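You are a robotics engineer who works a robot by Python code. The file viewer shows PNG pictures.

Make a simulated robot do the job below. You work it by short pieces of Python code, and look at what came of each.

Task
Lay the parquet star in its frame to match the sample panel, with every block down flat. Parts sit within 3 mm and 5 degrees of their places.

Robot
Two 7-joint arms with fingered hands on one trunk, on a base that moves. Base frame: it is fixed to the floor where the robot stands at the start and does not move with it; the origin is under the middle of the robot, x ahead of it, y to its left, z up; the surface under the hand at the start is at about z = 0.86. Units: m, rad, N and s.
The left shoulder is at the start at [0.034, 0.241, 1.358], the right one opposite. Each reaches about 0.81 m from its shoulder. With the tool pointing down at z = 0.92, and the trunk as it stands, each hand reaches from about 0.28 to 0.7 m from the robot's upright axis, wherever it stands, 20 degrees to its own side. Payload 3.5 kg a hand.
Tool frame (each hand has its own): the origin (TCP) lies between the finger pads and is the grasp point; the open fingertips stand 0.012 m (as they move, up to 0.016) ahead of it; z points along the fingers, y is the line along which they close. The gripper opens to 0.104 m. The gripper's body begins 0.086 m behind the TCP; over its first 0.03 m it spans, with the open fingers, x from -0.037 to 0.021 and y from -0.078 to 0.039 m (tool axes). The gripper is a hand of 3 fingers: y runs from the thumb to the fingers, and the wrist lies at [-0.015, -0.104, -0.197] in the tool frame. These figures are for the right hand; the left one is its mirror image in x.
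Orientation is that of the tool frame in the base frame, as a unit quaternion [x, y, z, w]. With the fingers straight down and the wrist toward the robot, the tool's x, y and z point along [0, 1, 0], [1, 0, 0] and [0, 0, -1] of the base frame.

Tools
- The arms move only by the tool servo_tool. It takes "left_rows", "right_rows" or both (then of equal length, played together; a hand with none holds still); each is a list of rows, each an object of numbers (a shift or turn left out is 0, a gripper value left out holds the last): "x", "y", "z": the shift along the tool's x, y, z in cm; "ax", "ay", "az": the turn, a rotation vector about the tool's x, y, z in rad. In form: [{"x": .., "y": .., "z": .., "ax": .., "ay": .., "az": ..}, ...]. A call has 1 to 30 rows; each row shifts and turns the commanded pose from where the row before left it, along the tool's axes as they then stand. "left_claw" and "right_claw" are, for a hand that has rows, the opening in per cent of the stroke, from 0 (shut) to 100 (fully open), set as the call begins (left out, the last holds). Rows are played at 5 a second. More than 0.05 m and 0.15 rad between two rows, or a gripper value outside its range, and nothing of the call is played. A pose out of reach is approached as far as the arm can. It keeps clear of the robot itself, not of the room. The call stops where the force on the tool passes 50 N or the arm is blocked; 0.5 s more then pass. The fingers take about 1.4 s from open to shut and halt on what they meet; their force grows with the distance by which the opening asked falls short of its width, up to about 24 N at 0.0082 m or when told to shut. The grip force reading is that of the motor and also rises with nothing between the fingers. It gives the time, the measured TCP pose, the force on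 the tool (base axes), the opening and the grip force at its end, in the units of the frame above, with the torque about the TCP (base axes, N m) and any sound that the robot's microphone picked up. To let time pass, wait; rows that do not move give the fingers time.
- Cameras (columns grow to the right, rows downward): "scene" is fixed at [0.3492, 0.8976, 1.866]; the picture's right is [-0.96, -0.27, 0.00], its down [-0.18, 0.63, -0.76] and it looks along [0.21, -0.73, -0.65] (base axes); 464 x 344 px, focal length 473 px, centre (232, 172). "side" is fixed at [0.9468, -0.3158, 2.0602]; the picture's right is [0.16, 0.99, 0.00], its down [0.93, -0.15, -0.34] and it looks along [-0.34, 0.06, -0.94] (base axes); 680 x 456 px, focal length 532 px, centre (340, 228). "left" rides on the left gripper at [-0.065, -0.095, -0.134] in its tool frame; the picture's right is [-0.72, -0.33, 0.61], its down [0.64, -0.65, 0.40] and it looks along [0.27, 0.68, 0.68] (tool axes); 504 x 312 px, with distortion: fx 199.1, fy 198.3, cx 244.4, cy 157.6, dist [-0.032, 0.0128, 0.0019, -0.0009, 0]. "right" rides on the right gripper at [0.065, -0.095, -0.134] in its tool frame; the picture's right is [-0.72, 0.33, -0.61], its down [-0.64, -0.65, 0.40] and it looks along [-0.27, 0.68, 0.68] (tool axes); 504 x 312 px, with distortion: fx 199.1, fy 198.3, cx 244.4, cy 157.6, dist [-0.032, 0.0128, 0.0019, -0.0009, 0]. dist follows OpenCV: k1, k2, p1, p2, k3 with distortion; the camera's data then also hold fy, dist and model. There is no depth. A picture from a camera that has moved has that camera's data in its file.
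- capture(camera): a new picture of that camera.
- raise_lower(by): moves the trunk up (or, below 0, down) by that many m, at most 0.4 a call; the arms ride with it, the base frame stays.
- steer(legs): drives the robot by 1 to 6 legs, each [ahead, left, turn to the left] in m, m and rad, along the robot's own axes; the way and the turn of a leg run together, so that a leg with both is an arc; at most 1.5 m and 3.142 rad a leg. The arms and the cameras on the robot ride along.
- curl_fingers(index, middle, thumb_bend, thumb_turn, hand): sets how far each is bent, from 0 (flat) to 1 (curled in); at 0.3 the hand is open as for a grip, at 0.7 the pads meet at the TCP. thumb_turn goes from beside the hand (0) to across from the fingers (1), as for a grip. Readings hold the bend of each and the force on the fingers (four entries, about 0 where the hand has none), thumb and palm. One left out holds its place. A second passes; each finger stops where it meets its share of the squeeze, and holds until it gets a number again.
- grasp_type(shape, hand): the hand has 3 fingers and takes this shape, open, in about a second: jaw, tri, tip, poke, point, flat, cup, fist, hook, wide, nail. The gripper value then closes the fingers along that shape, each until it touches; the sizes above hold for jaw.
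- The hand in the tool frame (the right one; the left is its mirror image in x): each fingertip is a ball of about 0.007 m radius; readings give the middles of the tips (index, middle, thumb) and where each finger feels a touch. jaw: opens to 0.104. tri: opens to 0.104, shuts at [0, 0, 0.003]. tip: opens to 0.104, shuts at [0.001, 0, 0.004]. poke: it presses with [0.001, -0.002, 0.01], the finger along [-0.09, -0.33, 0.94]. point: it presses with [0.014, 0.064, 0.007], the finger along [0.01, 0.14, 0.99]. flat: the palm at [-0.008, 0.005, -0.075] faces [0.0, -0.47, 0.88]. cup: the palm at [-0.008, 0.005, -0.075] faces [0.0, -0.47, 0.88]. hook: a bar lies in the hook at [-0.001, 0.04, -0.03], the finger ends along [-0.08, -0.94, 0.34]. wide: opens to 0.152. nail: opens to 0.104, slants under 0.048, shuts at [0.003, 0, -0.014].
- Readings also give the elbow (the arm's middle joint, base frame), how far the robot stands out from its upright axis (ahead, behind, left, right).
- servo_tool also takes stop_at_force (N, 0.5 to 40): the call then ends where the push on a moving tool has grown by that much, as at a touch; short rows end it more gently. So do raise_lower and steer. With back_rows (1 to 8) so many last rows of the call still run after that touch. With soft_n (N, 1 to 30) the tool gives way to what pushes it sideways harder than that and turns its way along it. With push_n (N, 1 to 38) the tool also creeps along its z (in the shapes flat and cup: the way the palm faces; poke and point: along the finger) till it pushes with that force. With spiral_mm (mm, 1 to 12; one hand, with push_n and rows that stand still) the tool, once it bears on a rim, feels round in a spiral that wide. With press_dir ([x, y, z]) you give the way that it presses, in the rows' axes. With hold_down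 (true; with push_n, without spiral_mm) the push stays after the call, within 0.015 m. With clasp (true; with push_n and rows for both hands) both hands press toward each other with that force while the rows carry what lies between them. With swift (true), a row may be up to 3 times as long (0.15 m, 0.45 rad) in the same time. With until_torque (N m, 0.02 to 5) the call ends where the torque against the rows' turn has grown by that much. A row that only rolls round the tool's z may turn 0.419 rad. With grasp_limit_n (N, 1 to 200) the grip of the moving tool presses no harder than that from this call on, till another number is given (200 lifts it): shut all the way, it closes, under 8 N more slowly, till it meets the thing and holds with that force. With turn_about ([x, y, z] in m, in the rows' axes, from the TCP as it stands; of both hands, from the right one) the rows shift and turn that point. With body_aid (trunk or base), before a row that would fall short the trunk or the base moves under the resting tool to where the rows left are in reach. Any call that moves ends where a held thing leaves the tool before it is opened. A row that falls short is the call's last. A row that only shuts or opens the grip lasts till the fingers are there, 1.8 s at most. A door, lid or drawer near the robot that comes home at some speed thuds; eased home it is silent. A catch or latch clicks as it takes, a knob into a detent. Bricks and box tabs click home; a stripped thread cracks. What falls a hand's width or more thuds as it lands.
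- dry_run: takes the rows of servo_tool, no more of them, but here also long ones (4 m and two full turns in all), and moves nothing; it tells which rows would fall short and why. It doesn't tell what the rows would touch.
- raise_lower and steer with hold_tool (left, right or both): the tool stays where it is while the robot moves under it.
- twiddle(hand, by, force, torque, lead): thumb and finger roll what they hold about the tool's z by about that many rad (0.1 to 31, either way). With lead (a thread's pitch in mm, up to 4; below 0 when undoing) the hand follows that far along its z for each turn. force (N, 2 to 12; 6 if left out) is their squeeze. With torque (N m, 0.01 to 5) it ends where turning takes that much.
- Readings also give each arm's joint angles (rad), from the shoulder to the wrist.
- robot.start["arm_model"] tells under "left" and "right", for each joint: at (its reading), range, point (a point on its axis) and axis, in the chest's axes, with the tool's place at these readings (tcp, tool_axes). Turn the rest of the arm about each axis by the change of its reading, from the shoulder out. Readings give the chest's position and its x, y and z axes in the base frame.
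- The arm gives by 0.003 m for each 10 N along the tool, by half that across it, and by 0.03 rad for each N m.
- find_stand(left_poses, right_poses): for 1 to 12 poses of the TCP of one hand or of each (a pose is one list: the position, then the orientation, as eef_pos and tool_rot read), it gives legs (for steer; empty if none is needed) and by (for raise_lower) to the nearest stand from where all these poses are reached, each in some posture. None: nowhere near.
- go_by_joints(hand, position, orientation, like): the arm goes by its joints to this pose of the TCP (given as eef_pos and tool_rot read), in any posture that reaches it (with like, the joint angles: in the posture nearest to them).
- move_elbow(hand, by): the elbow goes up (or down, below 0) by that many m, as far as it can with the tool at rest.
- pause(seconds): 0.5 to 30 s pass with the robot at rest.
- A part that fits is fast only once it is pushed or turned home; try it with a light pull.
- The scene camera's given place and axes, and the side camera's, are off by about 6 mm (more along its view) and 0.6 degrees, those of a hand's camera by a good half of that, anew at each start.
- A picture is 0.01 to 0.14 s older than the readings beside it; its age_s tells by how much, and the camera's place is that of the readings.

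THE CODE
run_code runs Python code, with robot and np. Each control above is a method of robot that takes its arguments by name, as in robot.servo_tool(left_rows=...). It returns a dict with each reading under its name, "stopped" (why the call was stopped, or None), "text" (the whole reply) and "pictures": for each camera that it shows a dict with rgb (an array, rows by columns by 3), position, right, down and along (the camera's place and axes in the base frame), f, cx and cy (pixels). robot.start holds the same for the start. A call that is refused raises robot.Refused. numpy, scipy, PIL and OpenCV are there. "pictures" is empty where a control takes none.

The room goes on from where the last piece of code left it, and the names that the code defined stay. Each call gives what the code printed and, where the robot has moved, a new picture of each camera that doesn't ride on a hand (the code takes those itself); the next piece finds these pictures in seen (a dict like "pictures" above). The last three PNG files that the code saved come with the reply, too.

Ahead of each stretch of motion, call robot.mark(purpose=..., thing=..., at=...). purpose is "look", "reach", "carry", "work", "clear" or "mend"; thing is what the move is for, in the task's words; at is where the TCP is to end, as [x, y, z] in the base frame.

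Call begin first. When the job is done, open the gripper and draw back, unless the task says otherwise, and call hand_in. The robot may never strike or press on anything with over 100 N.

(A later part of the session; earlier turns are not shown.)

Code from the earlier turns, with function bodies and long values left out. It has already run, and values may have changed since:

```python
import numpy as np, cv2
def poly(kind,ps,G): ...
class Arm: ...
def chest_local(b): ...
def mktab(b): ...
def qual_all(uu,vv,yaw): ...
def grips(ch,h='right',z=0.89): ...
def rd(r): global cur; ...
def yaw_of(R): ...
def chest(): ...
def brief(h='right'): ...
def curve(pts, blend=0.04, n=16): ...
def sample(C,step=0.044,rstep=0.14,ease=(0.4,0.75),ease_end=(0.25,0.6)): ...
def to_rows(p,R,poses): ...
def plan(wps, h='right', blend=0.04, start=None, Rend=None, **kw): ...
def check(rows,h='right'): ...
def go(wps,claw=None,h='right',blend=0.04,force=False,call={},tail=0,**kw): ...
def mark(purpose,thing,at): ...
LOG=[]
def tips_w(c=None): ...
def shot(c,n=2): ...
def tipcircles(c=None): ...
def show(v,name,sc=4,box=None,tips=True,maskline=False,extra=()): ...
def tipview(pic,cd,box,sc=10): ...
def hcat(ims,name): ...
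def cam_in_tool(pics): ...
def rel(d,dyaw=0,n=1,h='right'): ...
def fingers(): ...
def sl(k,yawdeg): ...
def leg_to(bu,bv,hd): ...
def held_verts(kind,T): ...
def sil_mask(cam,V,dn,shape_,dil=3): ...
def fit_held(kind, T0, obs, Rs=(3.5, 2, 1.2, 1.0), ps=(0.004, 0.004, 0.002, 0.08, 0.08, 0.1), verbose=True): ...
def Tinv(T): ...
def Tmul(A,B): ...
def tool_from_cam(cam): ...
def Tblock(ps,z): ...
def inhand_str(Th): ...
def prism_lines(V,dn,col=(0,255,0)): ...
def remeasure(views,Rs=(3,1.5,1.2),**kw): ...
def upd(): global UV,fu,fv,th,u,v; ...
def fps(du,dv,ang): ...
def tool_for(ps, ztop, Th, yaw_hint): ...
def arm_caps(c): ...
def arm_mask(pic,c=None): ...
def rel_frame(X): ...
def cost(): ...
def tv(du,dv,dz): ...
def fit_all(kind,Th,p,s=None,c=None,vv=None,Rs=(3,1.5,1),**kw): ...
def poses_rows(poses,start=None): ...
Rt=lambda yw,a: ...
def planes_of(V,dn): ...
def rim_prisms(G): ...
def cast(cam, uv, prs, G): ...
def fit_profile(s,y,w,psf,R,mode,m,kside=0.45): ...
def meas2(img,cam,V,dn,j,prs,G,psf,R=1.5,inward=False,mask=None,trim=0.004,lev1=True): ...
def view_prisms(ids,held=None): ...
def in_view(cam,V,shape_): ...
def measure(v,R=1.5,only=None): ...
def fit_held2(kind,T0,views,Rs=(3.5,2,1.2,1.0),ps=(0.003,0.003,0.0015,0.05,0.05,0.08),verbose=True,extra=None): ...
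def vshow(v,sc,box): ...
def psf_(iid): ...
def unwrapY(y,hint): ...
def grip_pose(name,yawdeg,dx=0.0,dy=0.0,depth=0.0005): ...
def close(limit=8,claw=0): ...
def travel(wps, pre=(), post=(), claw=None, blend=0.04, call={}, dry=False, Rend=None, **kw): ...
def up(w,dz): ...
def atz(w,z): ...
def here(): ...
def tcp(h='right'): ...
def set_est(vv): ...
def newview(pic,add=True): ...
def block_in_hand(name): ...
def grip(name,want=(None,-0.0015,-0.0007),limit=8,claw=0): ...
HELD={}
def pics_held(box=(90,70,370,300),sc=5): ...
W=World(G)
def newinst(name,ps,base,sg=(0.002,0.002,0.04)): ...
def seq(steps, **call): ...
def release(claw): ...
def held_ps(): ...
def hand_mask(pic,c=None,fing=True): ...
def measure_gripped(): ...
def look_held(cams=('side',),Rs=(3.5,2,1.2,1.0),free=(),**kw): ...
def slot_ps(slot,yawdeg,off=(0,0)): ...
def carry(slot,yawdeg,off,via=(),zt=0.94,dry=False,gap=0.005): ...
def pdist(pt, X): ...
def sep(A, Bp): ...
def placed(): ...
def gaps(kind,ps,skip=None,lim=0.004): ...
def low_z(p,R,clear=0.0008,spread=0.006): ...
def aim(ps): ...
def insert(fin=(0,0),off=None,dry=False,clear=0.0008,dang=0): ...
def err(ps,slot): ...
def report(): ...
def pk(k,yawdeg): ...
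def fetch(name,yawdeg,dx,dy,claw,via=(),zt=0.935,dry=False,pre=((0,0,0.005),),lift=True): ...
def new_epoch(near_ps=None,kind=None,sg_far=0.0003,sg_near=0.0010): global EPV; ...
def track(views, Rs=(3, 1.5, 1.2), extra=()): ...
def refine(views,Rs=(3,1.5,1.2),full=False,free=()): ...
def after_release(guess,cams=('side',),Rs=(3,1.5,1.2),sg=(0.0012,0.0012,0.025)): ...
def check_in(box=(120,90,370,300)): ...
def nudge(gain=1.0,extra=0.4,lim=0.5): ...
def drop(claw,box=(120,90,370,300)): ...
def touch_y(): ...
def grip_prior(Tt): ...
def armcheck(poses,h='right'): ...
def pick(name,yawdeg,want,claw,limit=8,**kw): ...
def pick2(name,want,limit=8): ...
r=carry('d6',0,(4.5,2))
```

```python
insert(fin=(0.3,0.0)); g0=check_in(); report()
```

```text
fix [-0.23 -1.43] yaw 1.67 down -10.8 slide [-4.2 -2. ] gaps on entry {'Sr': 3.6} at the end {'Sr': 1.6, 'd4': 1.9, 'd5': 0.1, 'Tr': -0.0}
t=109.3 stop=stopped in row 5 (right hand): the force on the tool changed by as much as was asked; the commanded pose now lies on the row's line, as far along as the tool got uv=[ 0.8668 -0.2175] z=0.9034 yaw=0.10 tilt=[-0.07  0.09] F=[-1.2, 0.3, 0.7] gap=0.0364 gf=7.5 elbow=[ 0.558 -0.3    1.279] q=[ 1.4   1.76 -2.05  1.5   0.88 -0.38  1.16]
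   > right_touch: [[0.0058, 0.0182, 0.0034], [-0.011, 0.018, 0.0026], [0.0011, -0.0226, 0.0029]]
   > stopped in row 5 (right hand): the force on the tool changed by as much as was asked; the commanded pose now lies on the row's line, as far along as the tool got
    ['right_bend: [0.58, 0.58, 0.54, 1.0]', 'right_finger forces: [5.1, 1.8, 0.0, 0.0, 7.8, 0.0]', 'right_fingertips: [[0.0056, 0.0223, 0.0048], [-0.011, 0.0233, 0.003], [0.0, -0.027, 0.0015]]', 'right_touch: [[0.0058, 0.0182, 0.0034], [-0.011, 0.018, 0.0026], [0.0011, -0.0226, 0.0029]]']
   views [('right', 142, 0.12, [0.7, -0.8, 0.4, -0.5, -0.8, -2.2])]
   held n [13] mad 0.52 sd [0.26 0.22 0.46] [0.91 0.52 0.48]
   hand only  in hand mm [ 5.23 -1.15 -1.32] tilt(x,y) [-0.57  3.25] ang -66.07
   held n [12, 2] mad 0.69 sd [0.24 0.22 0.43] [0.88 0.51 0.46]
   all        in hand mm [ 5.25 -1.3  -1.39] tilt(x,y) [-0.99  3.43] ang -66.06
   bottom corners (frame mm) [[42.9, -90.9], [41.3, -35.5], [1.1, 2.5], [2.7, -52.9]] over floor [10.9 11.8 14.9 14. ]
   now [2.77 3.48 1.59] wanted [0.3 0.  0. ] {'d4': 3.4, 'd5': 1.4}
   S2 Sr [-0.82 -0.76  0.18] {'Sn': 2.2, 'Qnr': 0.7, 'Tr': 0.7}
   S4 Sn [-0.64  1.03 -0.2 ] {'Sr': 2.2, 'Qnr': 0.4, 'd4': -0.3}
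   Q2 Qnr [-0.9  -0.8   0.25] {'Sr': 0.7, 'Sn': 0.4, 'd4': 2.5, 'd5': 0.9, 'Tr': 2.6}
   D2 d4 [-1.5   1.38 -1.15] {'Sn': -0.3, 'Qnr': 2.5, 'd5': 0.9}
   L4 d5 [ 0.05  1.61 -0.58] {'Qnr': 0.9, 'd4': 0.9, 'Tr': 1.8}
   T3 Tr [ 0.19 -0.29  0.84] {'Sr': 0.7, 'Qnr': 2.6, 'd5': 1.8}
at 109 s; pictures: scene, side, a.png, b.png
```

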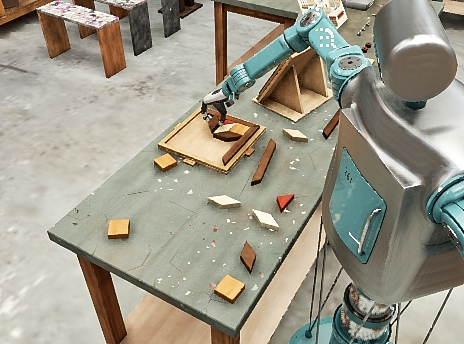

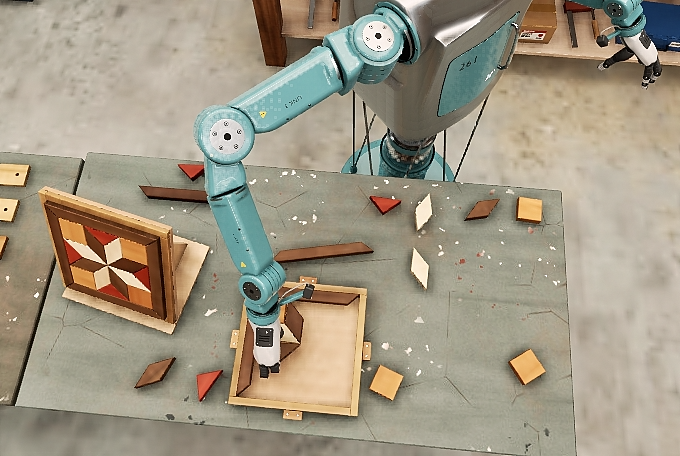

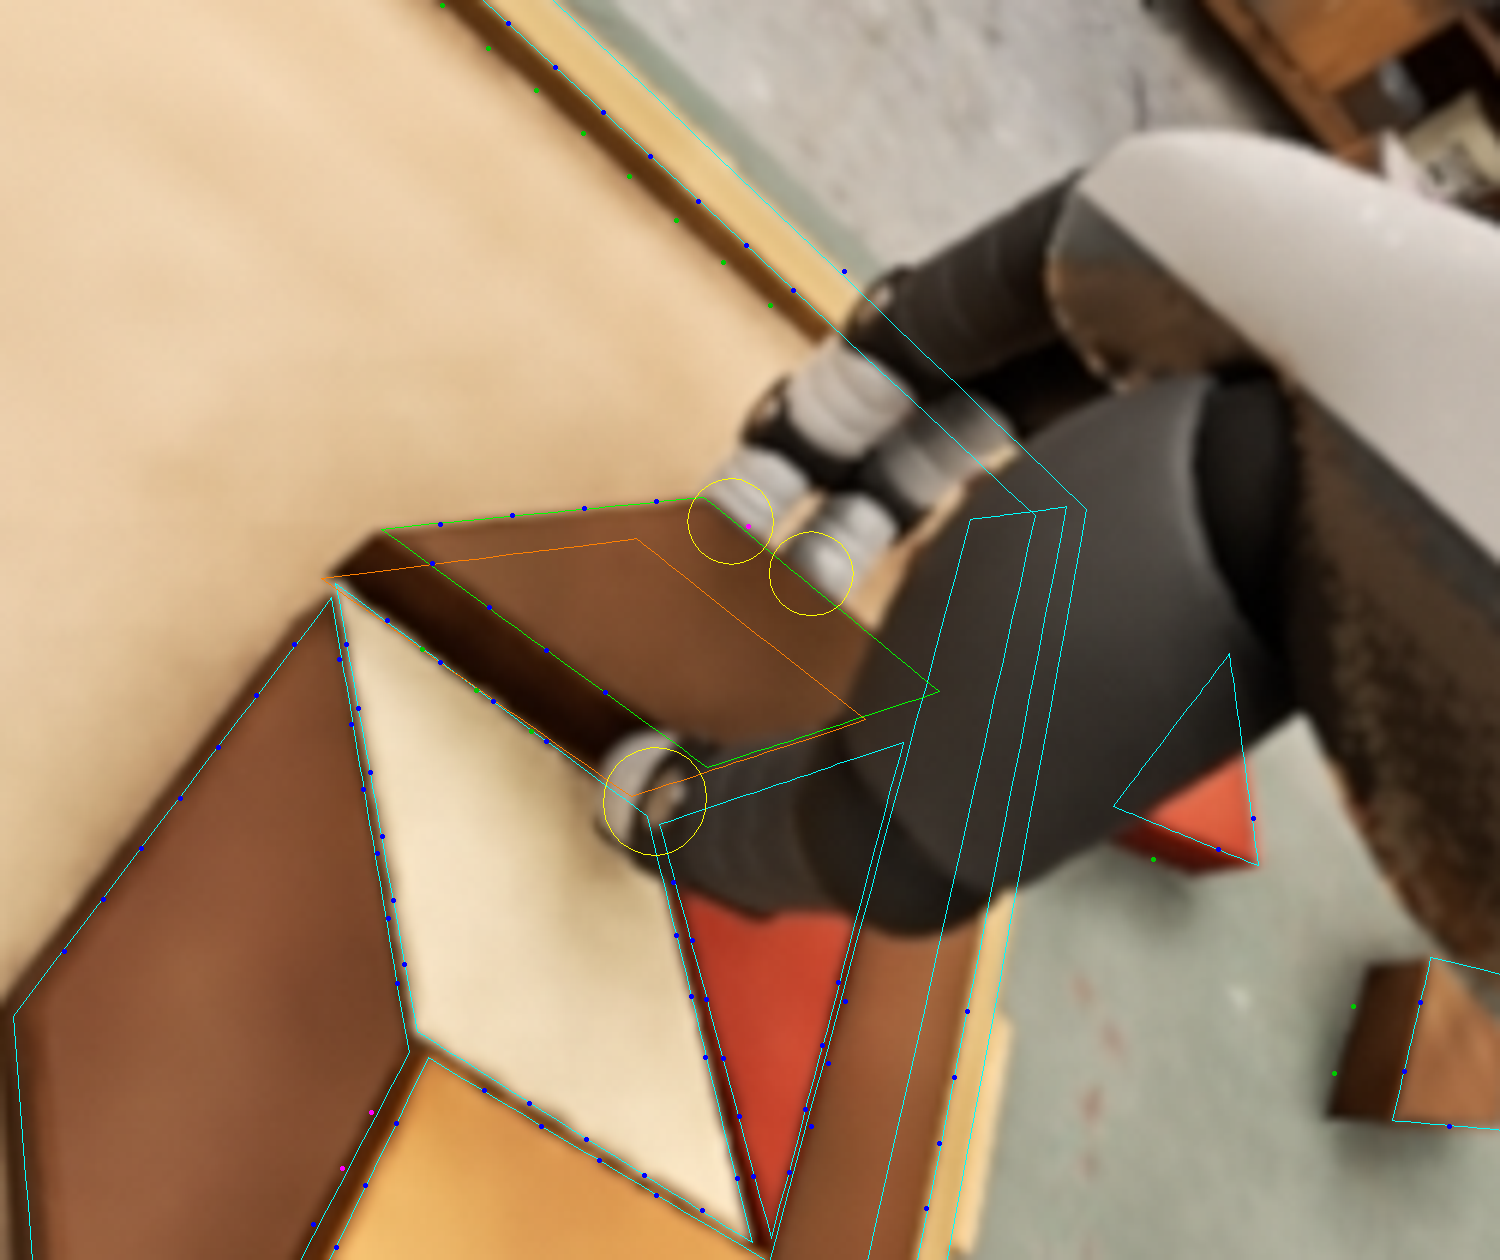

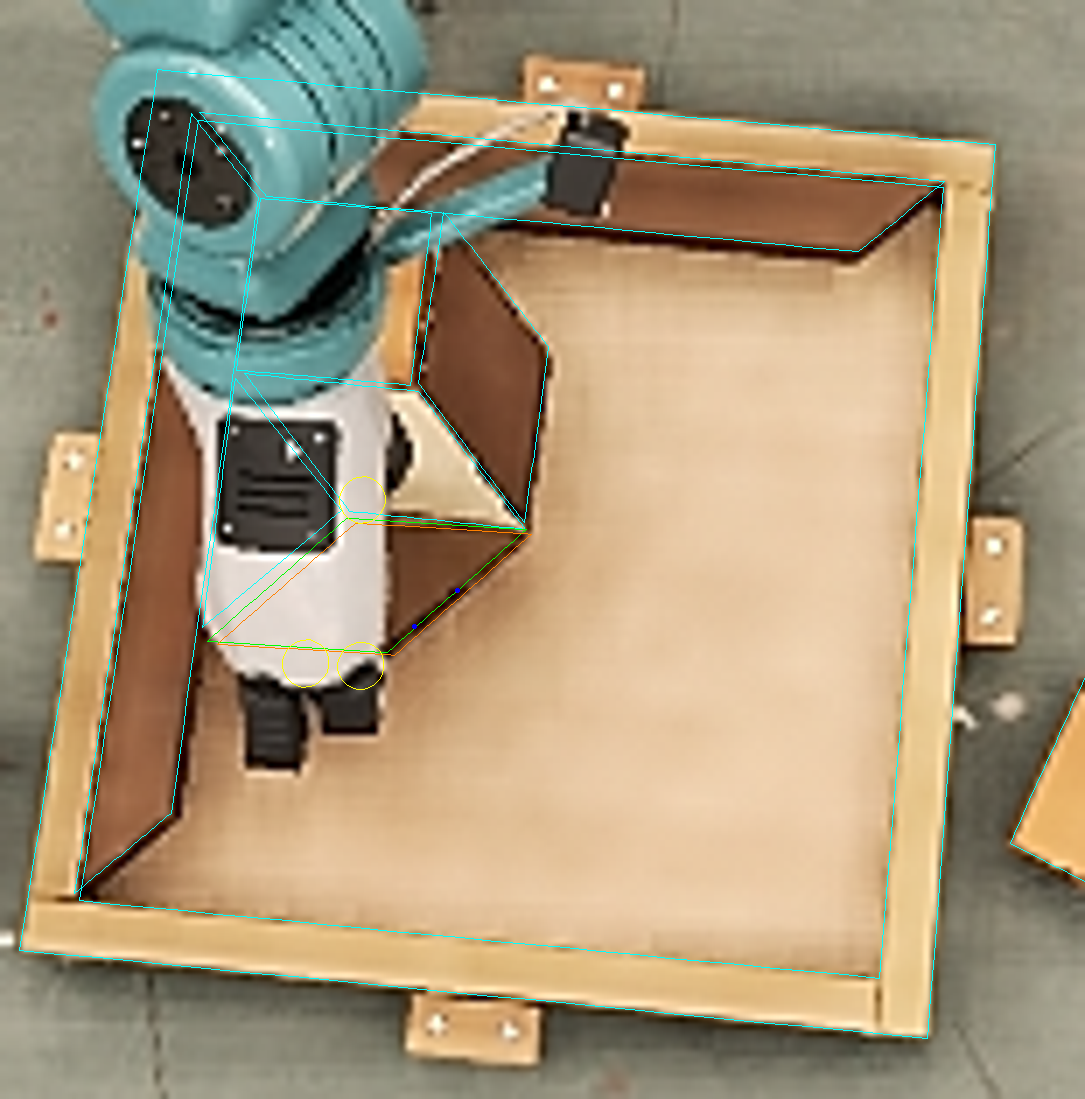

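```python
print(tcp()[0], cur['right_eef_pos'], W.G['zf']+W.G['h'])
print(cur['text'][:1500])
for c in LOG[-14:]:
    print(round(c['time'],1),np.round(c['right_eef_pos'][2],4),c['right_fingertips'],c.get('right_finger forces'),c['right_contact_force'])
```

```text
[ 0.7838 -0.4298  0.9034] [0.7837, -0.4296, 0.9034] 0.8919047522910597
time: 109.3
left_eef_pos: [0.2343, 0.5448, 0.9074]
left_tool_rot: [0.316, 0.949, 0.0, 0.002]
left_contact_force: [0.4, 0.0, 0.3]
left_torque: [0.0, 0.01, -0.03]
left_finger_gap: 0.1037
left_grasp_force: 0.1
left_shape: jaw
left_bend: [0.3, 0.3, 0.3, 0.97]
left_finger forces: [0.0, 0.1, 0.0, 0.1, 0.0, 0.0]
left_fingertips: [[-0.0063, 0.058, 0.0029], [0.0113, 0.0588, 0.004], [-0.0002, -0.0588, 0.0025]]
left_joint angles: [-0.422, 0.393, 0.454, 2.316, 0.36, -1.312, 0.346]
left_elbow: [-0.0571, 0.3136, 1.0337]
right_eef_pos: [0.7837, -0.4296, 0.9034]
right_tool_rot: [0.791, 0.612, -0.001, 0.0]
right_contact_force: [-1.2, 0.3, 0.7]
right_torque: [-0.01, 0.01, -0.03]
right_finger_gap: 0.0364
right_grasp_force: 7.5
right_shape: jaw
right_bend: [0.58, 0.58, 0.54, 1.0]
right_finger forces: [5.1, 1.8, 0.0, 0.0, 7.8, 0.0]
right_fingertips: [[0.0056, 0.0223, 0.0048], [-0.011, 0.0233, 0.003], [0.0, -0.027, 0.0015]]
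right_touch: [[0.0058, 0.0182, 0.0034], [-0.011, 0.018, 0.0026], [0.0011, -0.0226, 0.0029]]
right_joint angles: [1.396, 1.763, -2.047, 1.501, 0.878, -0.38, 1.159]
right_elbow: [0.4641, -0.4317, 1.2791]
right joints allow a turn about the tool's z of: [2.094, 0.0]
trunk travel left (down, up): [-0.381, 0.373]
robot x, y, heading: [0.1814, 0.0249, 0.529]
stands out: [0.379, 0.24, 0.468, 0.757]
chest position: [0.2028, 0.0398, 1.2866]
chest axes: [[0.8596, 0.5058, -0.072], [-0.5071, 0.8619, -0.0001], [0.062, 0.0366, 0.9974]]
stopped in row 5 (right hand): the force on the tool cha
85.5 0.9045 [[0.0066, 0.0234, 0.004], [-0.0104, 0.0242, 0.0046], [-0.0004, -0.0259, 0.003]] [4.6, 3.1, 0.0, 0.0, 7.6, 0.1] [-0.2, 0.1, 0.9]
86.1 0.9033 [[0.0066, 0.0234, 0.004], [-0.0104, 0.0242, 0.0046], [-0.0004, -0.0259, 0.003]] [4.6, 3.2, 0.1, 0.0, 7.5, 0.0] [0.7, -0.1, 0.2]
87.3 0.9034 [[0.0056, 0.0309, 0.0041], [-0.0114, 0.0311, 0.0043], [-0.0002, -0.031, 0.0032]] [0.0, 0.0, 0.0, 0.0, 0.1, 0.0] [0.5, 1.2, 0.0]
90.1 0.8805 [[0.006, 0.0339, 0.0038], [-0.0109, 0.0348, 0.0042], [-0.0001, -0.0347, 0.0033]] [0.1, 0.0, 0.1, 0.0, 0.0, 0.1] [-0.1, 0.7, 0.1]
90.5 0.8793 [[0.006, 0.0339, 0.0038], [-0.0109, 0.0348, 0.0042], [-0.0001, -0.0347, 0.0033]] [0.0, 0.0, 0.0, 0.0, 0.0, 0.1] [0.3, 1.5, -0.2]
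91.8 0.8794 [[0.0054, 0.0236, 0.0042], [-0.011, 0.023, 0.0035], [0.0005, -0.0281, 0.0032]] [2.5, 2.5, 0.0, 0.0, 5.0, 0.1] [-0.6, 0.2, 0.2]
94.6 0.9144 [[0.0054, 0.0236, 0.0042], [-0.0107, 0.0234, 0.0052], [0.0005, -0.0281, 0.0032]] [3.1, 3.0, 0.1, 0.0, 5.9, 0.0] [1.2, -0.5, -1.0]
96.3 0.9035 [[0.0054, 0.0236, 0.0042], [-0.0109, 0.0226, 0.0042], [0.0005, -0.0281, 0.0032]] [3.1, 3.6, 0.1, 0.0, 6.0, 0.0] [0.1, -0.3, 1.0]
97.8 0.9034 [[0.0055, 0.03, 0.0041], [-0.0112, 0.0326, 0.0041], [0.0001, -0.031, 0.0036]] [0.0, 0.0, 0.0, 0.0, 0.0, 0.0] [0.5, 0.6, 0.2]
101.9 0.8812 [[0.0058, 0.0346, 0.0037], [-0.0112, 0.0344, 0.0036], [0.0005, -0.0349, 0.0032]] [0.1, 0.0, 0.0, 0.0, 0.0, 0.0] [0.1, -0.8, -0.5]
102.5 0.8793 [[0.0058, 0.0346, 0.0037], [-0.0112, 0.0344, 0.0036], [0.0005, -0.0349, 0.0032]] [0.0, 0.1, 0.1, 0.0, 0.1, 0.1] [0.0, -0.4, 0.2]
104.0 0.8793 [[0.0056, 0.0223, 0.0048], [-0.011, 0.0233, 0.003], [-0.0004, -0.0258, 0.0028]] [4.9, 2.2, 0.0, 0.0, 7.1, 0.0] [-0.4, -0.2, 0.0]
107.7 0.9136 [[0.0056, 0.0223, 0.0048], [-0.011, 0.0233, 0.003], [0.0005, -0.026, 0.0027]] [5.2, 1.9, 0.0, 0.0, 7.1, 0.0] [-0.2, -0.8, -0.5]
109.3 0.9034 [[0.0056, 0.0223, 0.0048], [-0.011, 0.0233, 0.003], [0.0, -0.027, 0.0015]] [5.1, 1.8, 0.0, 0.0, 7.8, 0.0] [-1.2, 0.3, 0.7]
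at 109 s; pictures: none, as the robot has not moved
```

```python
seq([(0,0,1.3),(-1.3,-1.8,0,-0.3),(-1.3,-1.9,0,-0.3)],stop_at_force=3.0); fingers(); g0=check_in(); report()
```

```text
t=110.3 stop=None uv=[ 0.8643 -0.2211] z=0.9053 yaw=-0.47 tilt=[0.02 0.16] F=[-0.2, -1.0, -0.3] gap=0.0364 gf=7.6 elbow=[ 0.557 -0.303  1.28 ] q=[ 1.4   1.77 -2.05  1.51  0.87 -0.38  1.17]
   > right_touch: [[0.006, 0.018, 0.0034], [-0.0109, 0.0179, 0.0031], [-0.0004, -0.0215, 0.0016]]
    ['right_bend: [0.58, 0.58, 0.54, 1.0]', 'right_finger forces: [5.2, 1.9, 0.0, 0.1, 7.0, 0.0]', 'right_fingertips: [[0.0056, 0.0223, 0.0048], [-0.011, 0.0233, 0.003], [-0.0002, -0.0259, 0.0023]]', 'right_touch: [[0.006, 0.018, 0.0034], [-0.0109, 0.0179, 0.0031], [-0.0004, -0.0215, 0.0016]]']
   views [('right', 134, 0.1, [0.1, -0.3, 0.9, 0.4, -0.8, -1.5])]
   held n [11] mad 0.46 sd [0.27 0.25 0.45] [0.9  0.68 0.52]
   hand only  in hand mm [ 4.95 -0.84 -1.41] tilt(x,y) [0.56 1.55] ang -66.54
   held n [11, 3] mad 0.45 sd [0.23 0.24 0.4 ] [0.83 0.67 0.49]
   all        in hand mm [ 4.97 -1.1  -1.78] tilt(x,y) [0.14 1.5 ] ang -66.47
   bottom corners (frame mm) [[41.2, -95.2], [40.6, -39.8], [1.0, -1.1], [1.6, -56.5]] over floor [13.6 13.4 14.4 14.6]
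   now [ 1.55 -0.33  0.68] wanted [0.3 0.  0. ] {'Sr': 1.2, 'd4': 3.3, 'd5': 0.9, 'Tr': 1.7}
   S2 Sr [-0.82 -0.63  0.16] {'Sn': 2.1, 'Qnr': 0.8, 'Tr': 0.7}
   S4 Sn [-0.64  1.03 -0.2 ] {'Sr': 2.1, 'Qnr': 0.4, 'd4': -0.3}
   Q2 Qnr [-0.92 -0.65  0.14] {'Sr': 0.8, 'Sn': 0.4, 'd4': 2.3, 'd5': 1.0, 'Tr': 2.6}
   D2 d4 [-1.61  1.21 -0.67] {'Sn': -0.3, 'Qnr': 2.3, 'd5': 1.2}
   L4 d5 [ 0.07  1.77 -0.63] {'Qnr': 1.0, 'd4': 1.2, 'Tr': 2.0}
   T3 Tr [ 0.23 -0.36  0.57] {'Sr': 0.7, 'Qnr': 2.6, 'd5': 2.0}
at 110 s; pictures: scene, side, a.png, b.png
```

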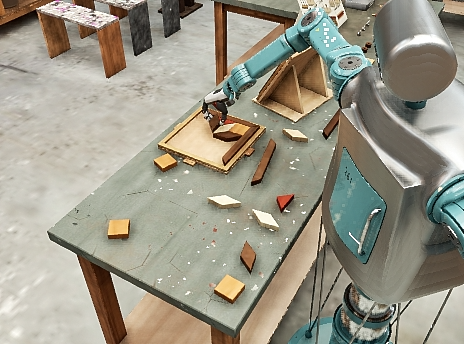

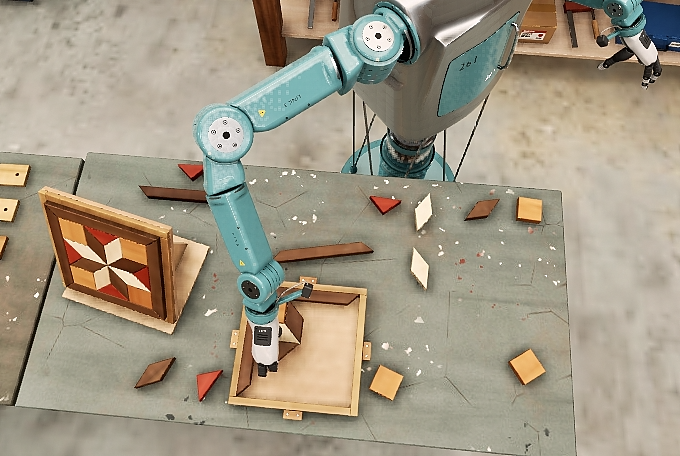

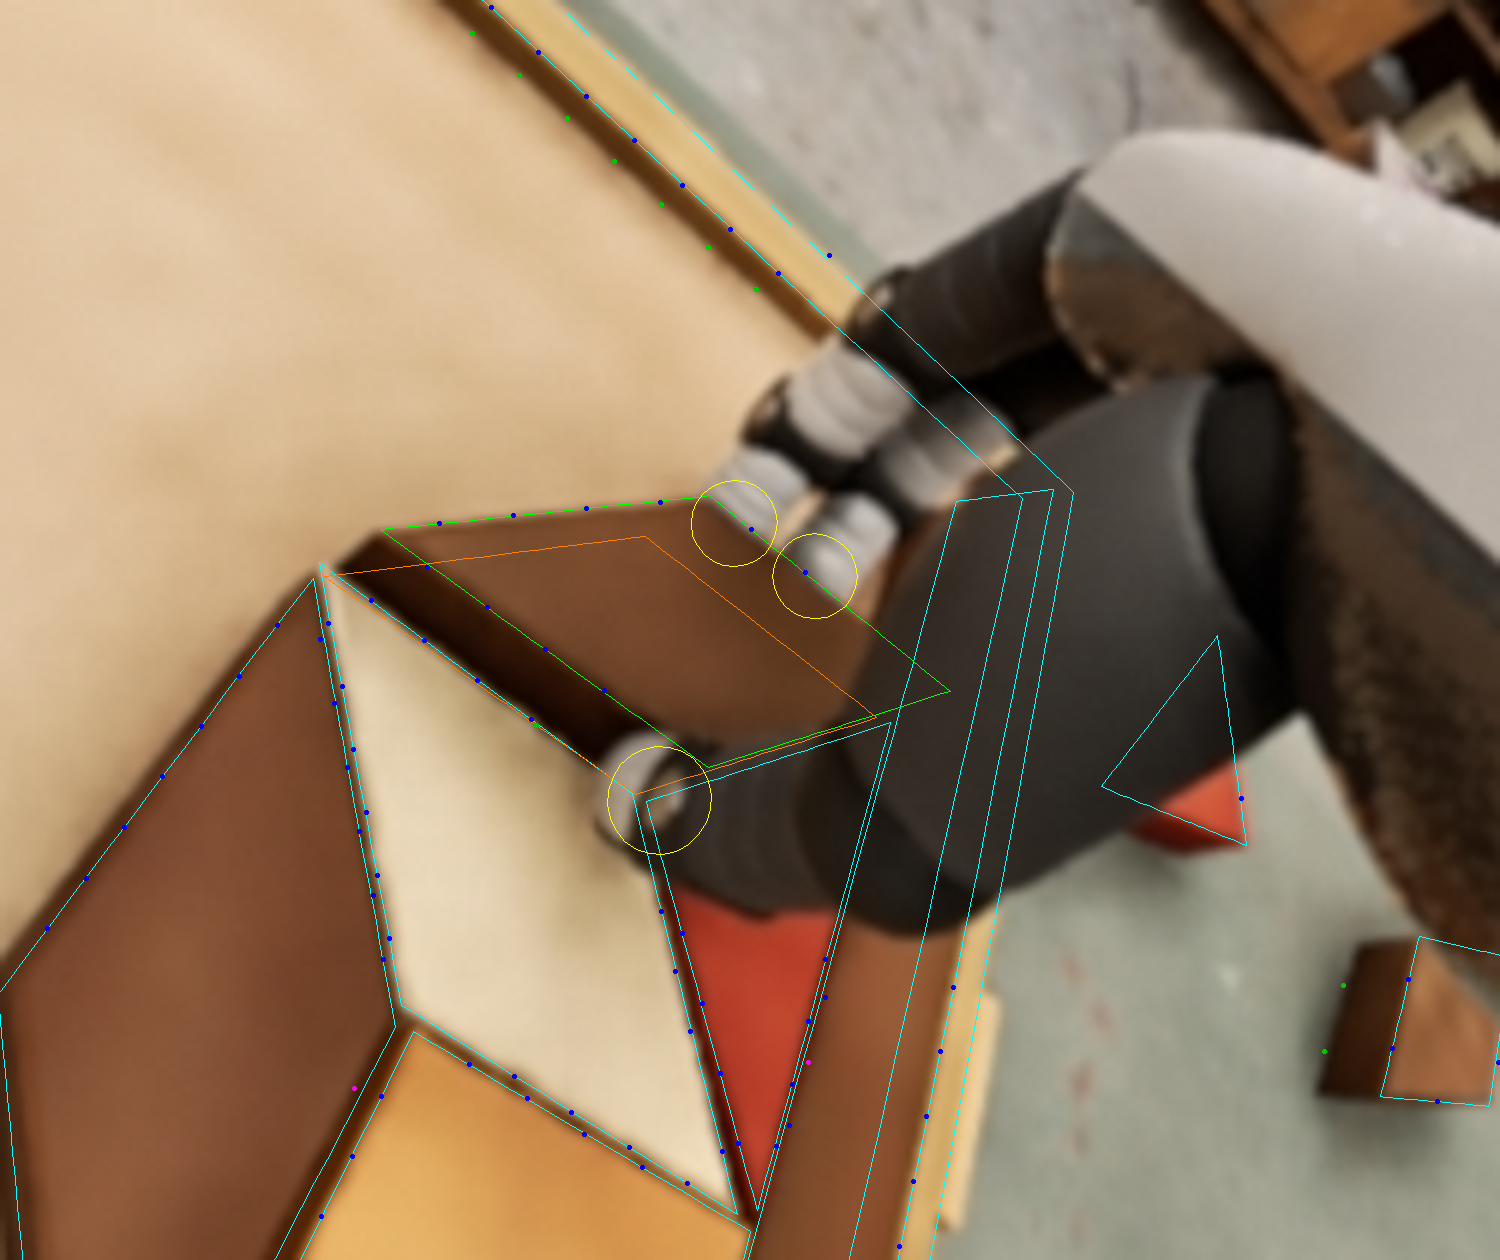

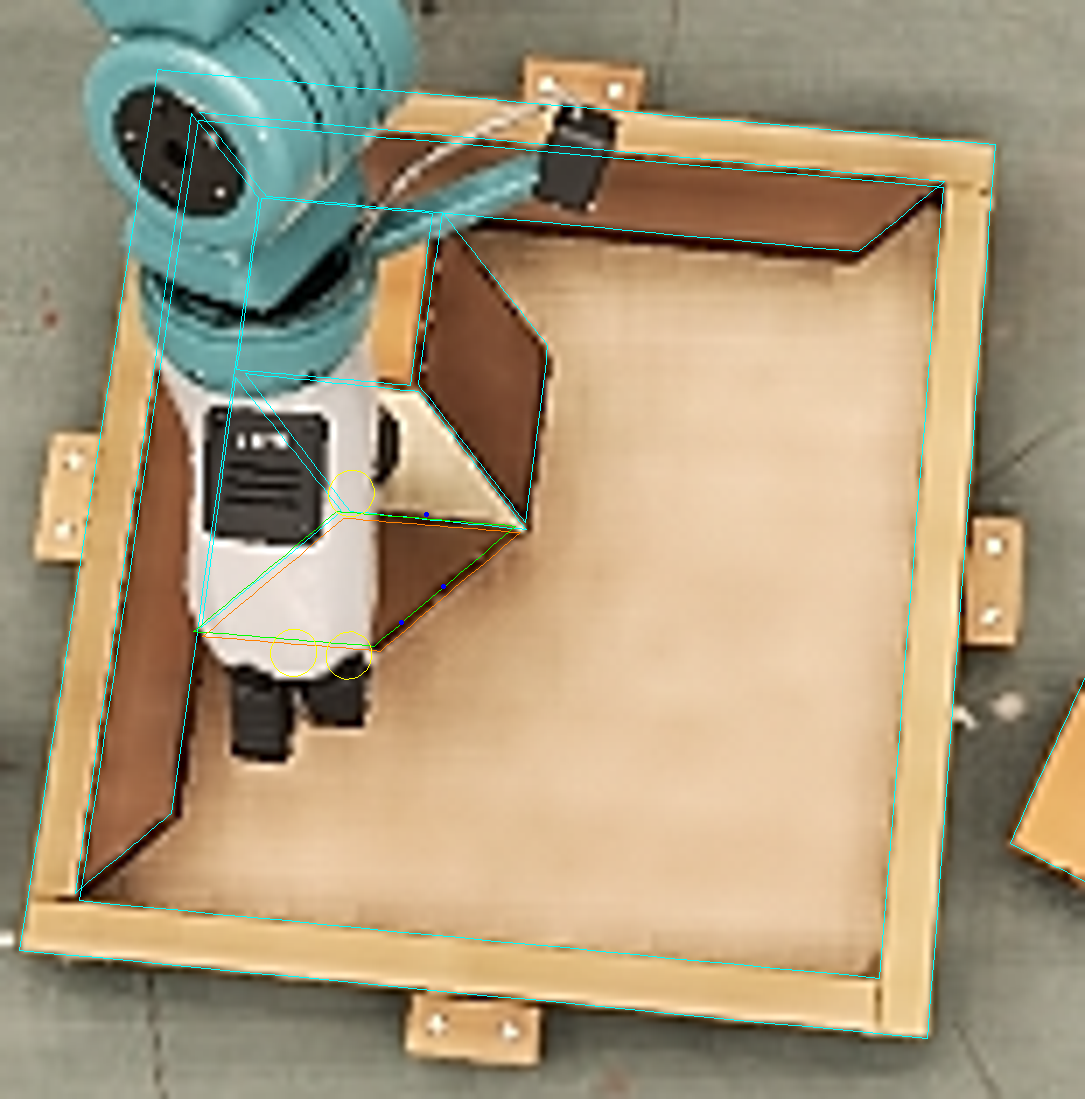

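```python
src='''
def low_z(p,R,clear=0.0007,spread=0.006):
    ft=np.array(cur['right_fingertips']); z=W.G['zf']+W.G['h']-(R@HELD['Th'][0])[2]+0.0005
    obs=[(poly(n[0],W.I[k]['ps'],W.G),W.G['zf']+W.G['h']) for n,k in placed().items()]+[(V[:,:2],W.G['zr']) for V,_ in rim_prisms(W.G)]
    for t,zz,rr in zip(ft,(0.0042,0.0044,0.0038),(0.0076,0.0076,0.0086)):
        for s in(0,spread/2,spread):
            o=R@np.r_[t[0],t[1]+np.sign(t[1])*s,zz]
            for X,top in obs:
                d=pdist(p[:2]+o[:2],X)
                if d<rr+0.0025: z=max(z,top+np.sqrt(rr**2-max(0,d-0.0025)**2)+clear-o[2])
    return z
'''
open('lib17.py','w').write(src); exec(src)
k=drop(45)
```

```text
t=111.5 stop=None uv=[ 0.8642 -0.221 ] z=0.9054 yaw=-0.47 tilt=[0.02 0.16] F=[0.2, -0.2, -0.1] gap=0.0448 gf=0.1 elbow=[ 0.557 -0.303  1.28 ] q=[ 1.4   1.78 -2.05  1.51  0.87 -0.38  1.17]
    ['right_bend: [0.52, 0.53, 0.53, 1.0]', 'right_finger forces: [0.0, 0.1, 0.1, 0.1, 0.0, 0.1]', 'right_fingertips: [[0.0073, 0.0295, 0.0043], [-0.0115, 0.0306, 0.0035], [0.0, -0.0308, 0.0036]]']
   views [('right', 138, 0.1, [-0.0, -0.0, 1.0, 0.0, -0.6, -1.9]), ('side', 143, 0.09, '')]
   laid D3 [ 2.42 -2.72  0.44] drop shift [ 0.87 -2.39 -0.24] sd [0.13 0.2  0.25]
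   S2 Sr [-0.75 -0.63  0.05] {'Sn': 2.1, 'Qnr': 0.6, 'Tr': 0.7, 'd6': -1.2}
   S4 Sn [-0.61  1.03 -0.2 ] {'Sr': 2.1, 'Qnr': 0.4, 'd4': -0.2}
   Q2 Qnr [-0.86 -0.64  0.12] {'Sr': 0.6, 'Sn': 0.4, 'd4': 2.3, 'd5': 0.9, 'Tr': 2.5}
   D2 d4 [-1.56  1.2  -0.69] {'Sn': -0.2, 'Qnr': 2.3, 'd5': 1.1}
   L4 d5 [ 0.07  1.8  -0.62] {'Qnr': 0.9, 'd4': 1.1, 'Tr': 2.2, 'd6': 2.0}
   T3 Tr [ 0.25 -0.45  0.33] {'Sr': 0.7, 'Qnr': 2.5, 'd5': 2.2, 'd6': 0.6}
   D3 d6 [ 2.42 -2.72  0.44] {'Sr': -1.2, 'd5': 2.0, 'Tr': 0.6}
at 111 s; pictures: scene, side, a.png, b.png
```

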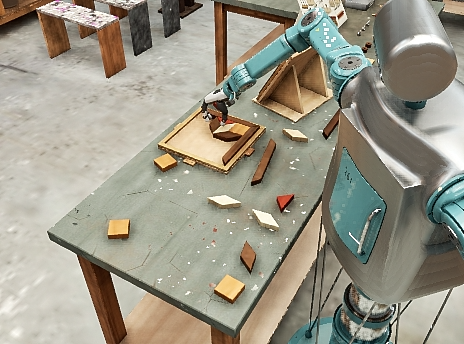

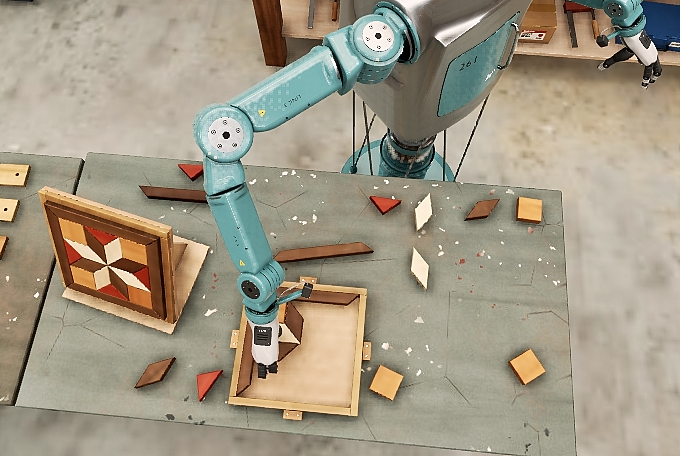

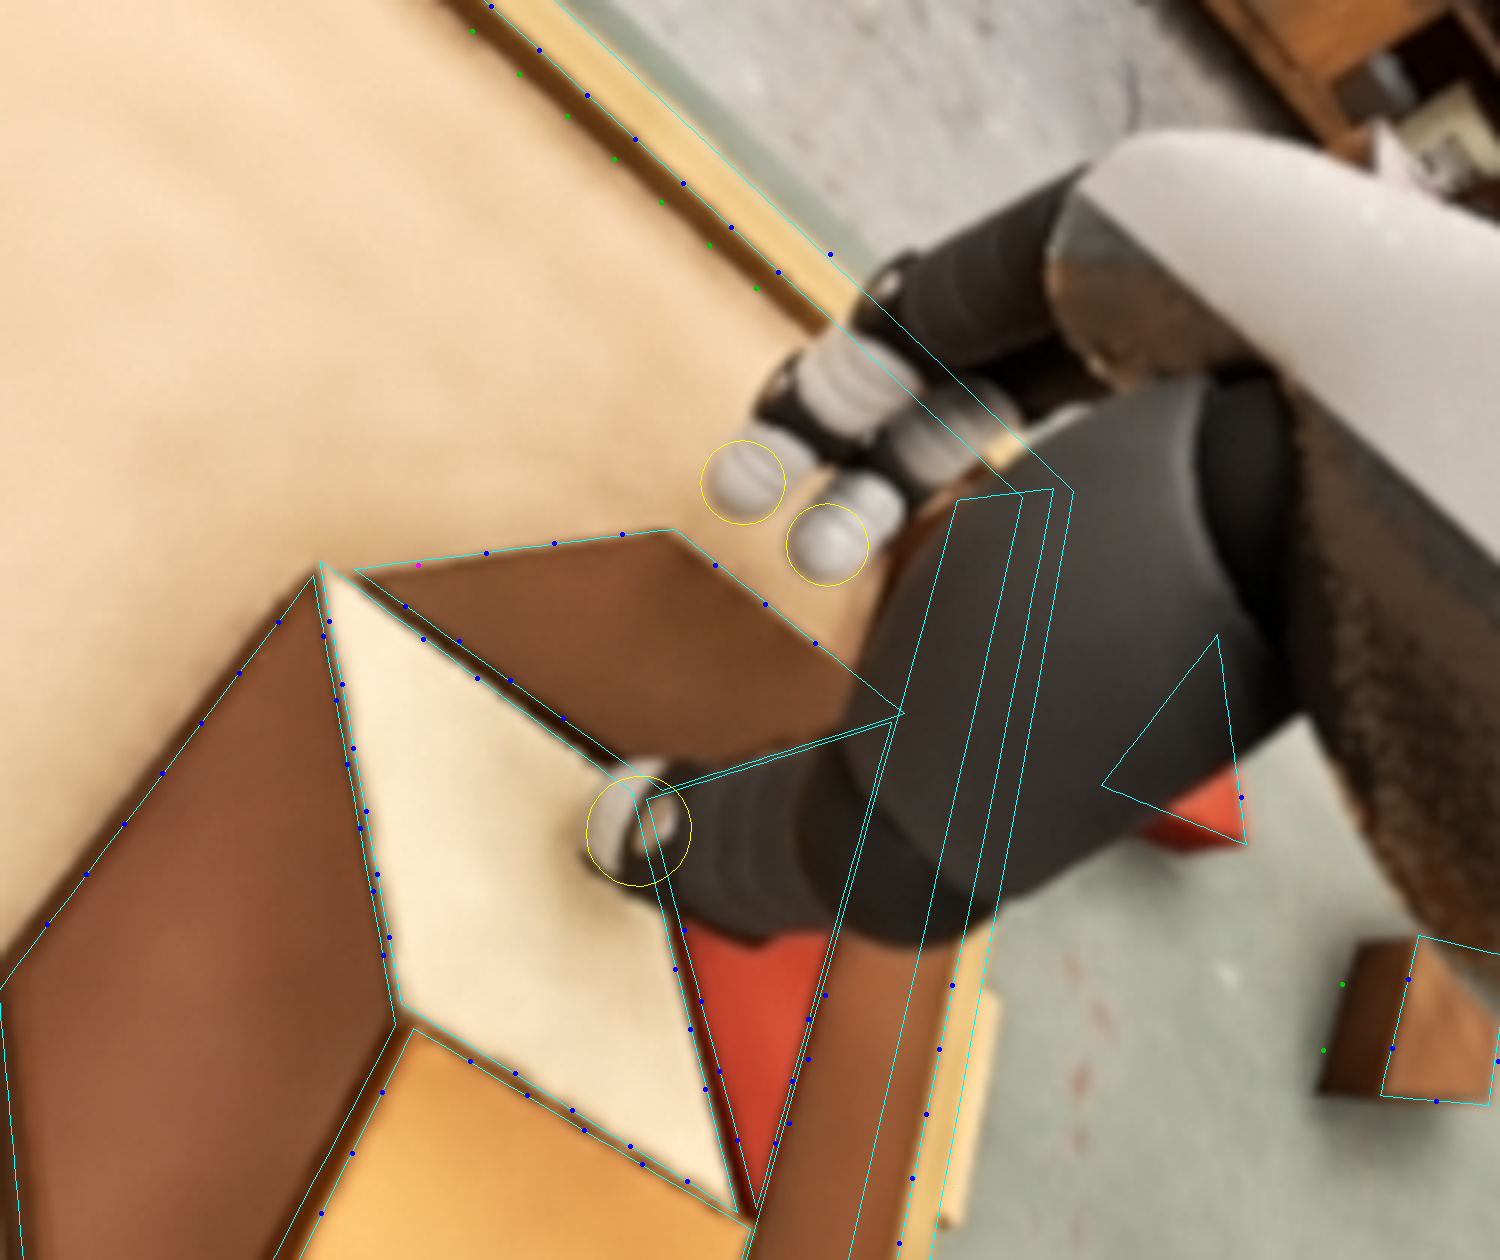

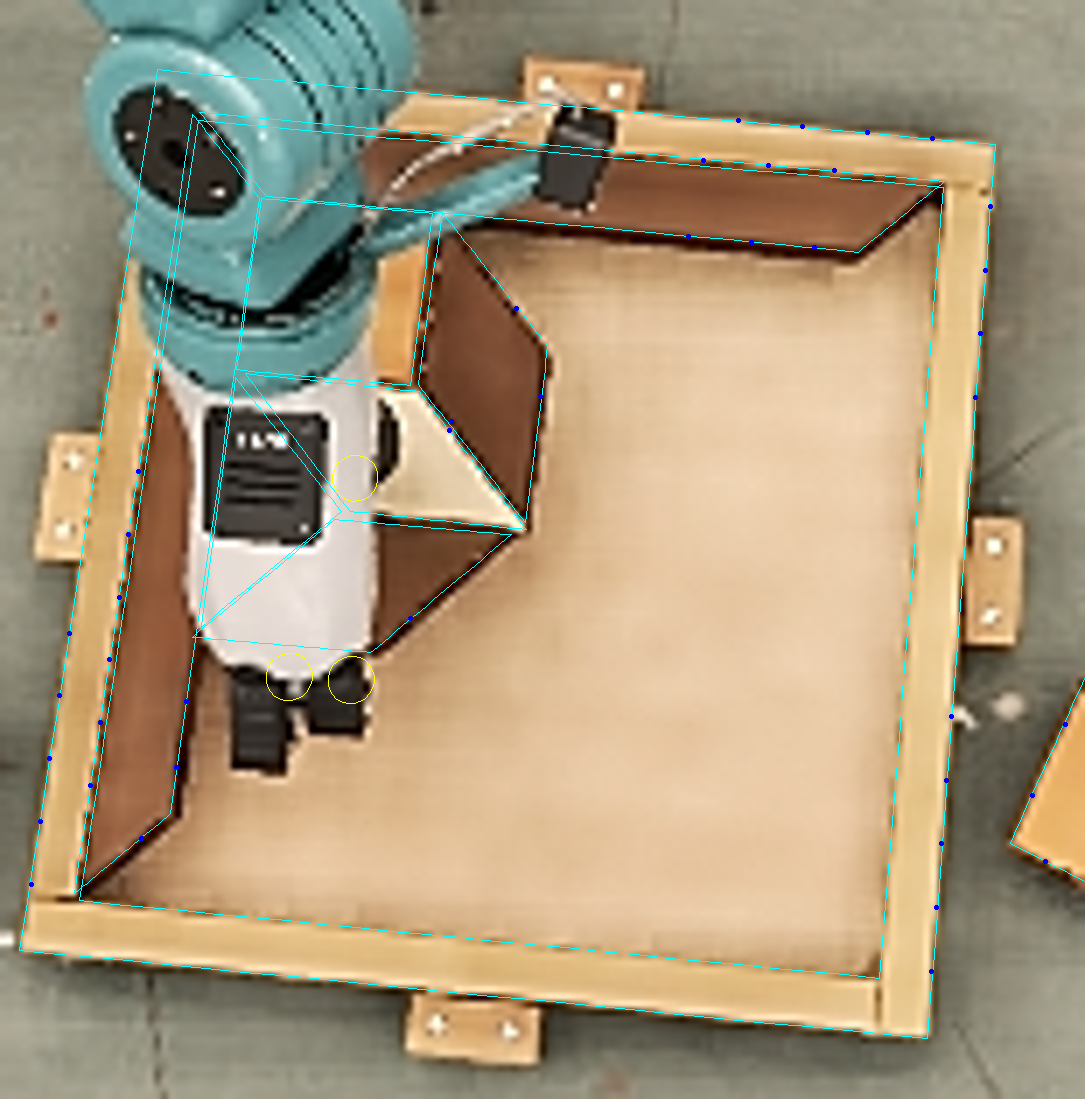

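```python
pick('Q3',35,(-0.001,-0.0015),68)
for off in [(7,2),(7,1),(6,2),(8,2)]:
    print(off,gaps('Q',slot_ps('Qfr',0,off),lim=0.01))
print('fin',gaps('Q',slot_ps('Qfr',0,(0,0))))
carry('Qfr',0,(7,2),dry=True)
```

```text
t=115.5 stop=None uv=[0.8437 0.3305] z=0.8817 yaw=34.85 tilt=[ 0.15 -0.38] F=[0.5, 0.3, 0.3] gap=0.0682 gf=0.0 elbow=[0.643 0.037 1.199] q=[ 1.34  0.5  -1.78  0.85  1.02 -0.63  0.94]
   rows 18 miss mm [-1.51  0.52  1.43] yaw deg -0.0
   views [('right', 8, 0.13, [0.2, 0.1, -0.0, -0.0, 0.0, -0.2]), ('side', 193, 0.11, '')]
    in hand mm [-0.84 -0.18  2.61] tilt(x,y) [0.06 0.41] ang 89.85 z by readings 2.51
   S2 Sr [-0.7  -0.83  0.18] {'Sn': 2.4, 'Qnr': 0.9, 'Tr': 0.8, 'd6': -0.8}
   S4 Sn [-0.6   1.03 -0.22] {'Sr': 2.4, 'Qnr': 0.4, 'd4': -0.3}
   Q2 Qnr [-0.88 -0.68  0.14] {'Sr': 0.9, 'Sn': 0.4, 'd4': 2.3, 'd5': 0.9, 'Tr': 2.5}
   D2 d4 [-1.59  1.17 -0.68] {'Sn': -0.3, 'Qnr': 2.3, 'd5': 1.1}
   L4 d5 [ 0.05  1.77 -0.62] {'Qnr': 0.9, 'd4': 1.1, 'Tr': 2.0, 'd6': 1.7}
   T3 Tr [ 0.17 -0.39  0.59] {'Sr': 0.8, 'Qnr': 2.5, 'd5': 2.0, 'd6': 0.7}
   D3 d6 [ 2.3  -2.52  0.68] {'Sr': -0.8, 'd5': 1.7, 'Tr': 0.7}
Traceback (most recent call last):
  File "code85", line 1, in <module>
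    pick('Q3',35,(-0.001,-0.0015),68)
    ~~~~^^^^^^^^^^^^^^^^^^^^^^^^^^^^^
  File "code64", line 5, in pick
    return pick2(name,want,limit)
  File "code64", line 8, in pick2
    Th=block_in_hand(name); assert np.all(np.abs(Th[0]-[want[0],want[1],0])<0.005) and vv['n']>12,'check'
                                   ^^^^^^^^^^^^^^^^^^^^^^^^^^^^^^^^^^^^^^^^^^^^^^^^^^^^^^^^^^^^^^
AssertionError: check
at 115 s; pictures: scene, side, b.png
```

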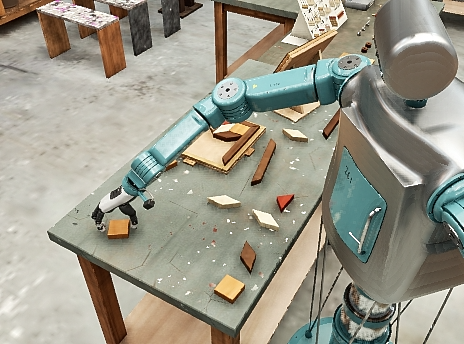

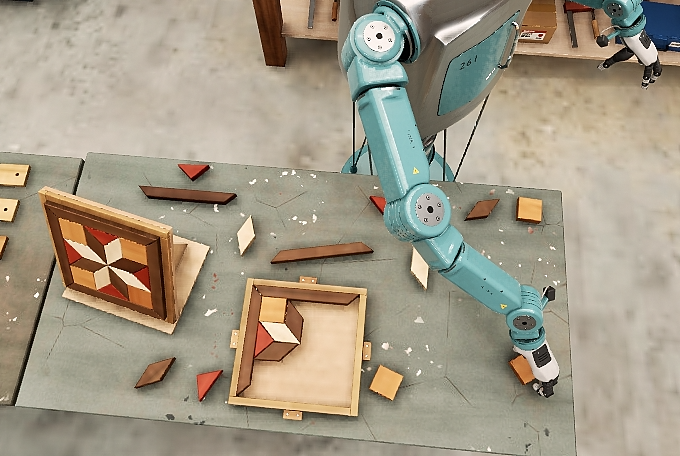

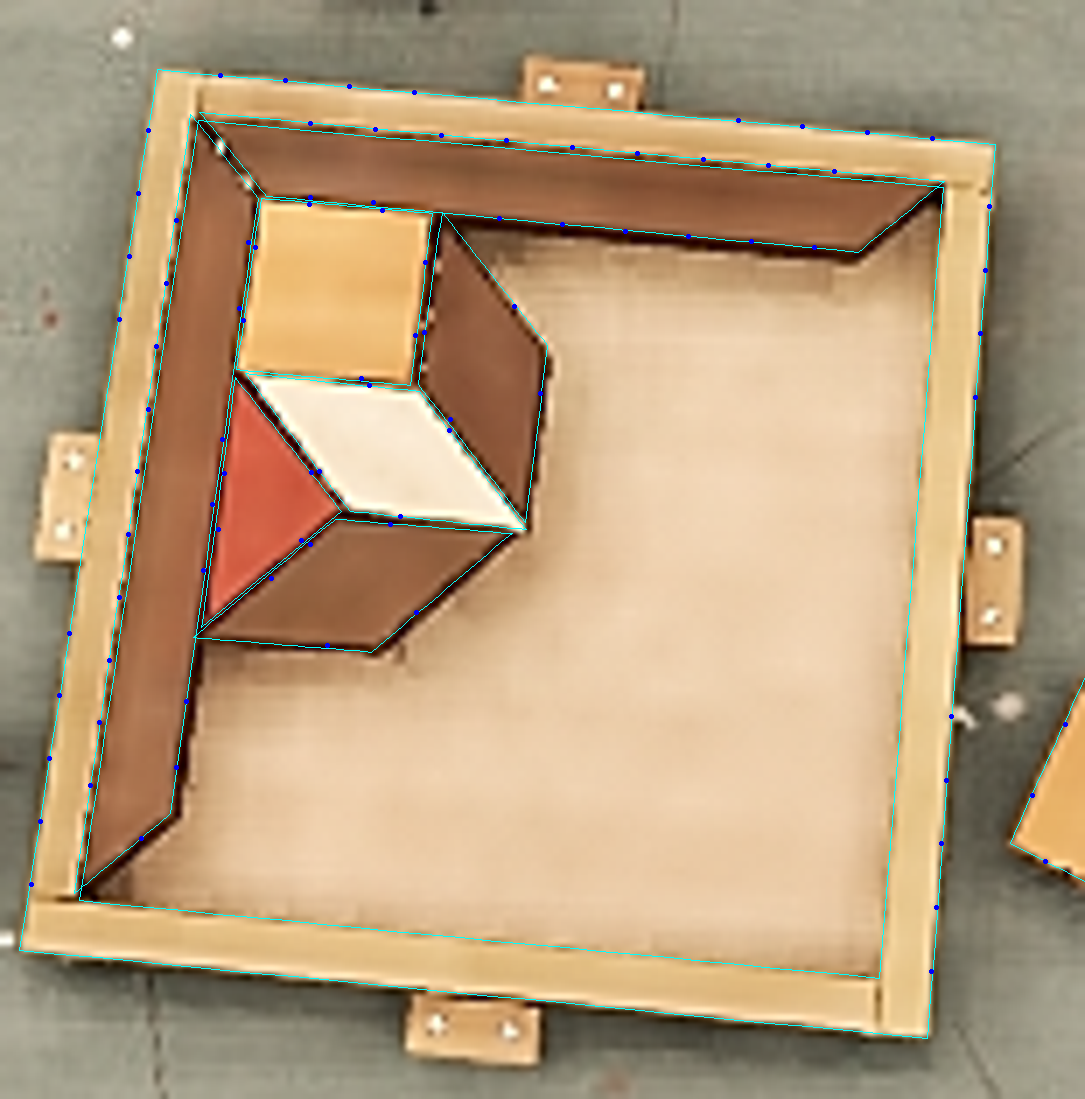

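```python
vv=HELD['views'][0]; vshow(vv,5,(130,90,350,300)).save('a.png'); print(inhand_str(block_in_hand('Q3')))
```

```text
in hand mm [-0.84 -0.18  2.61] tilt(x,y) [0.06 0.41] ang 89.85
at 115 s; pictures: a.png
```

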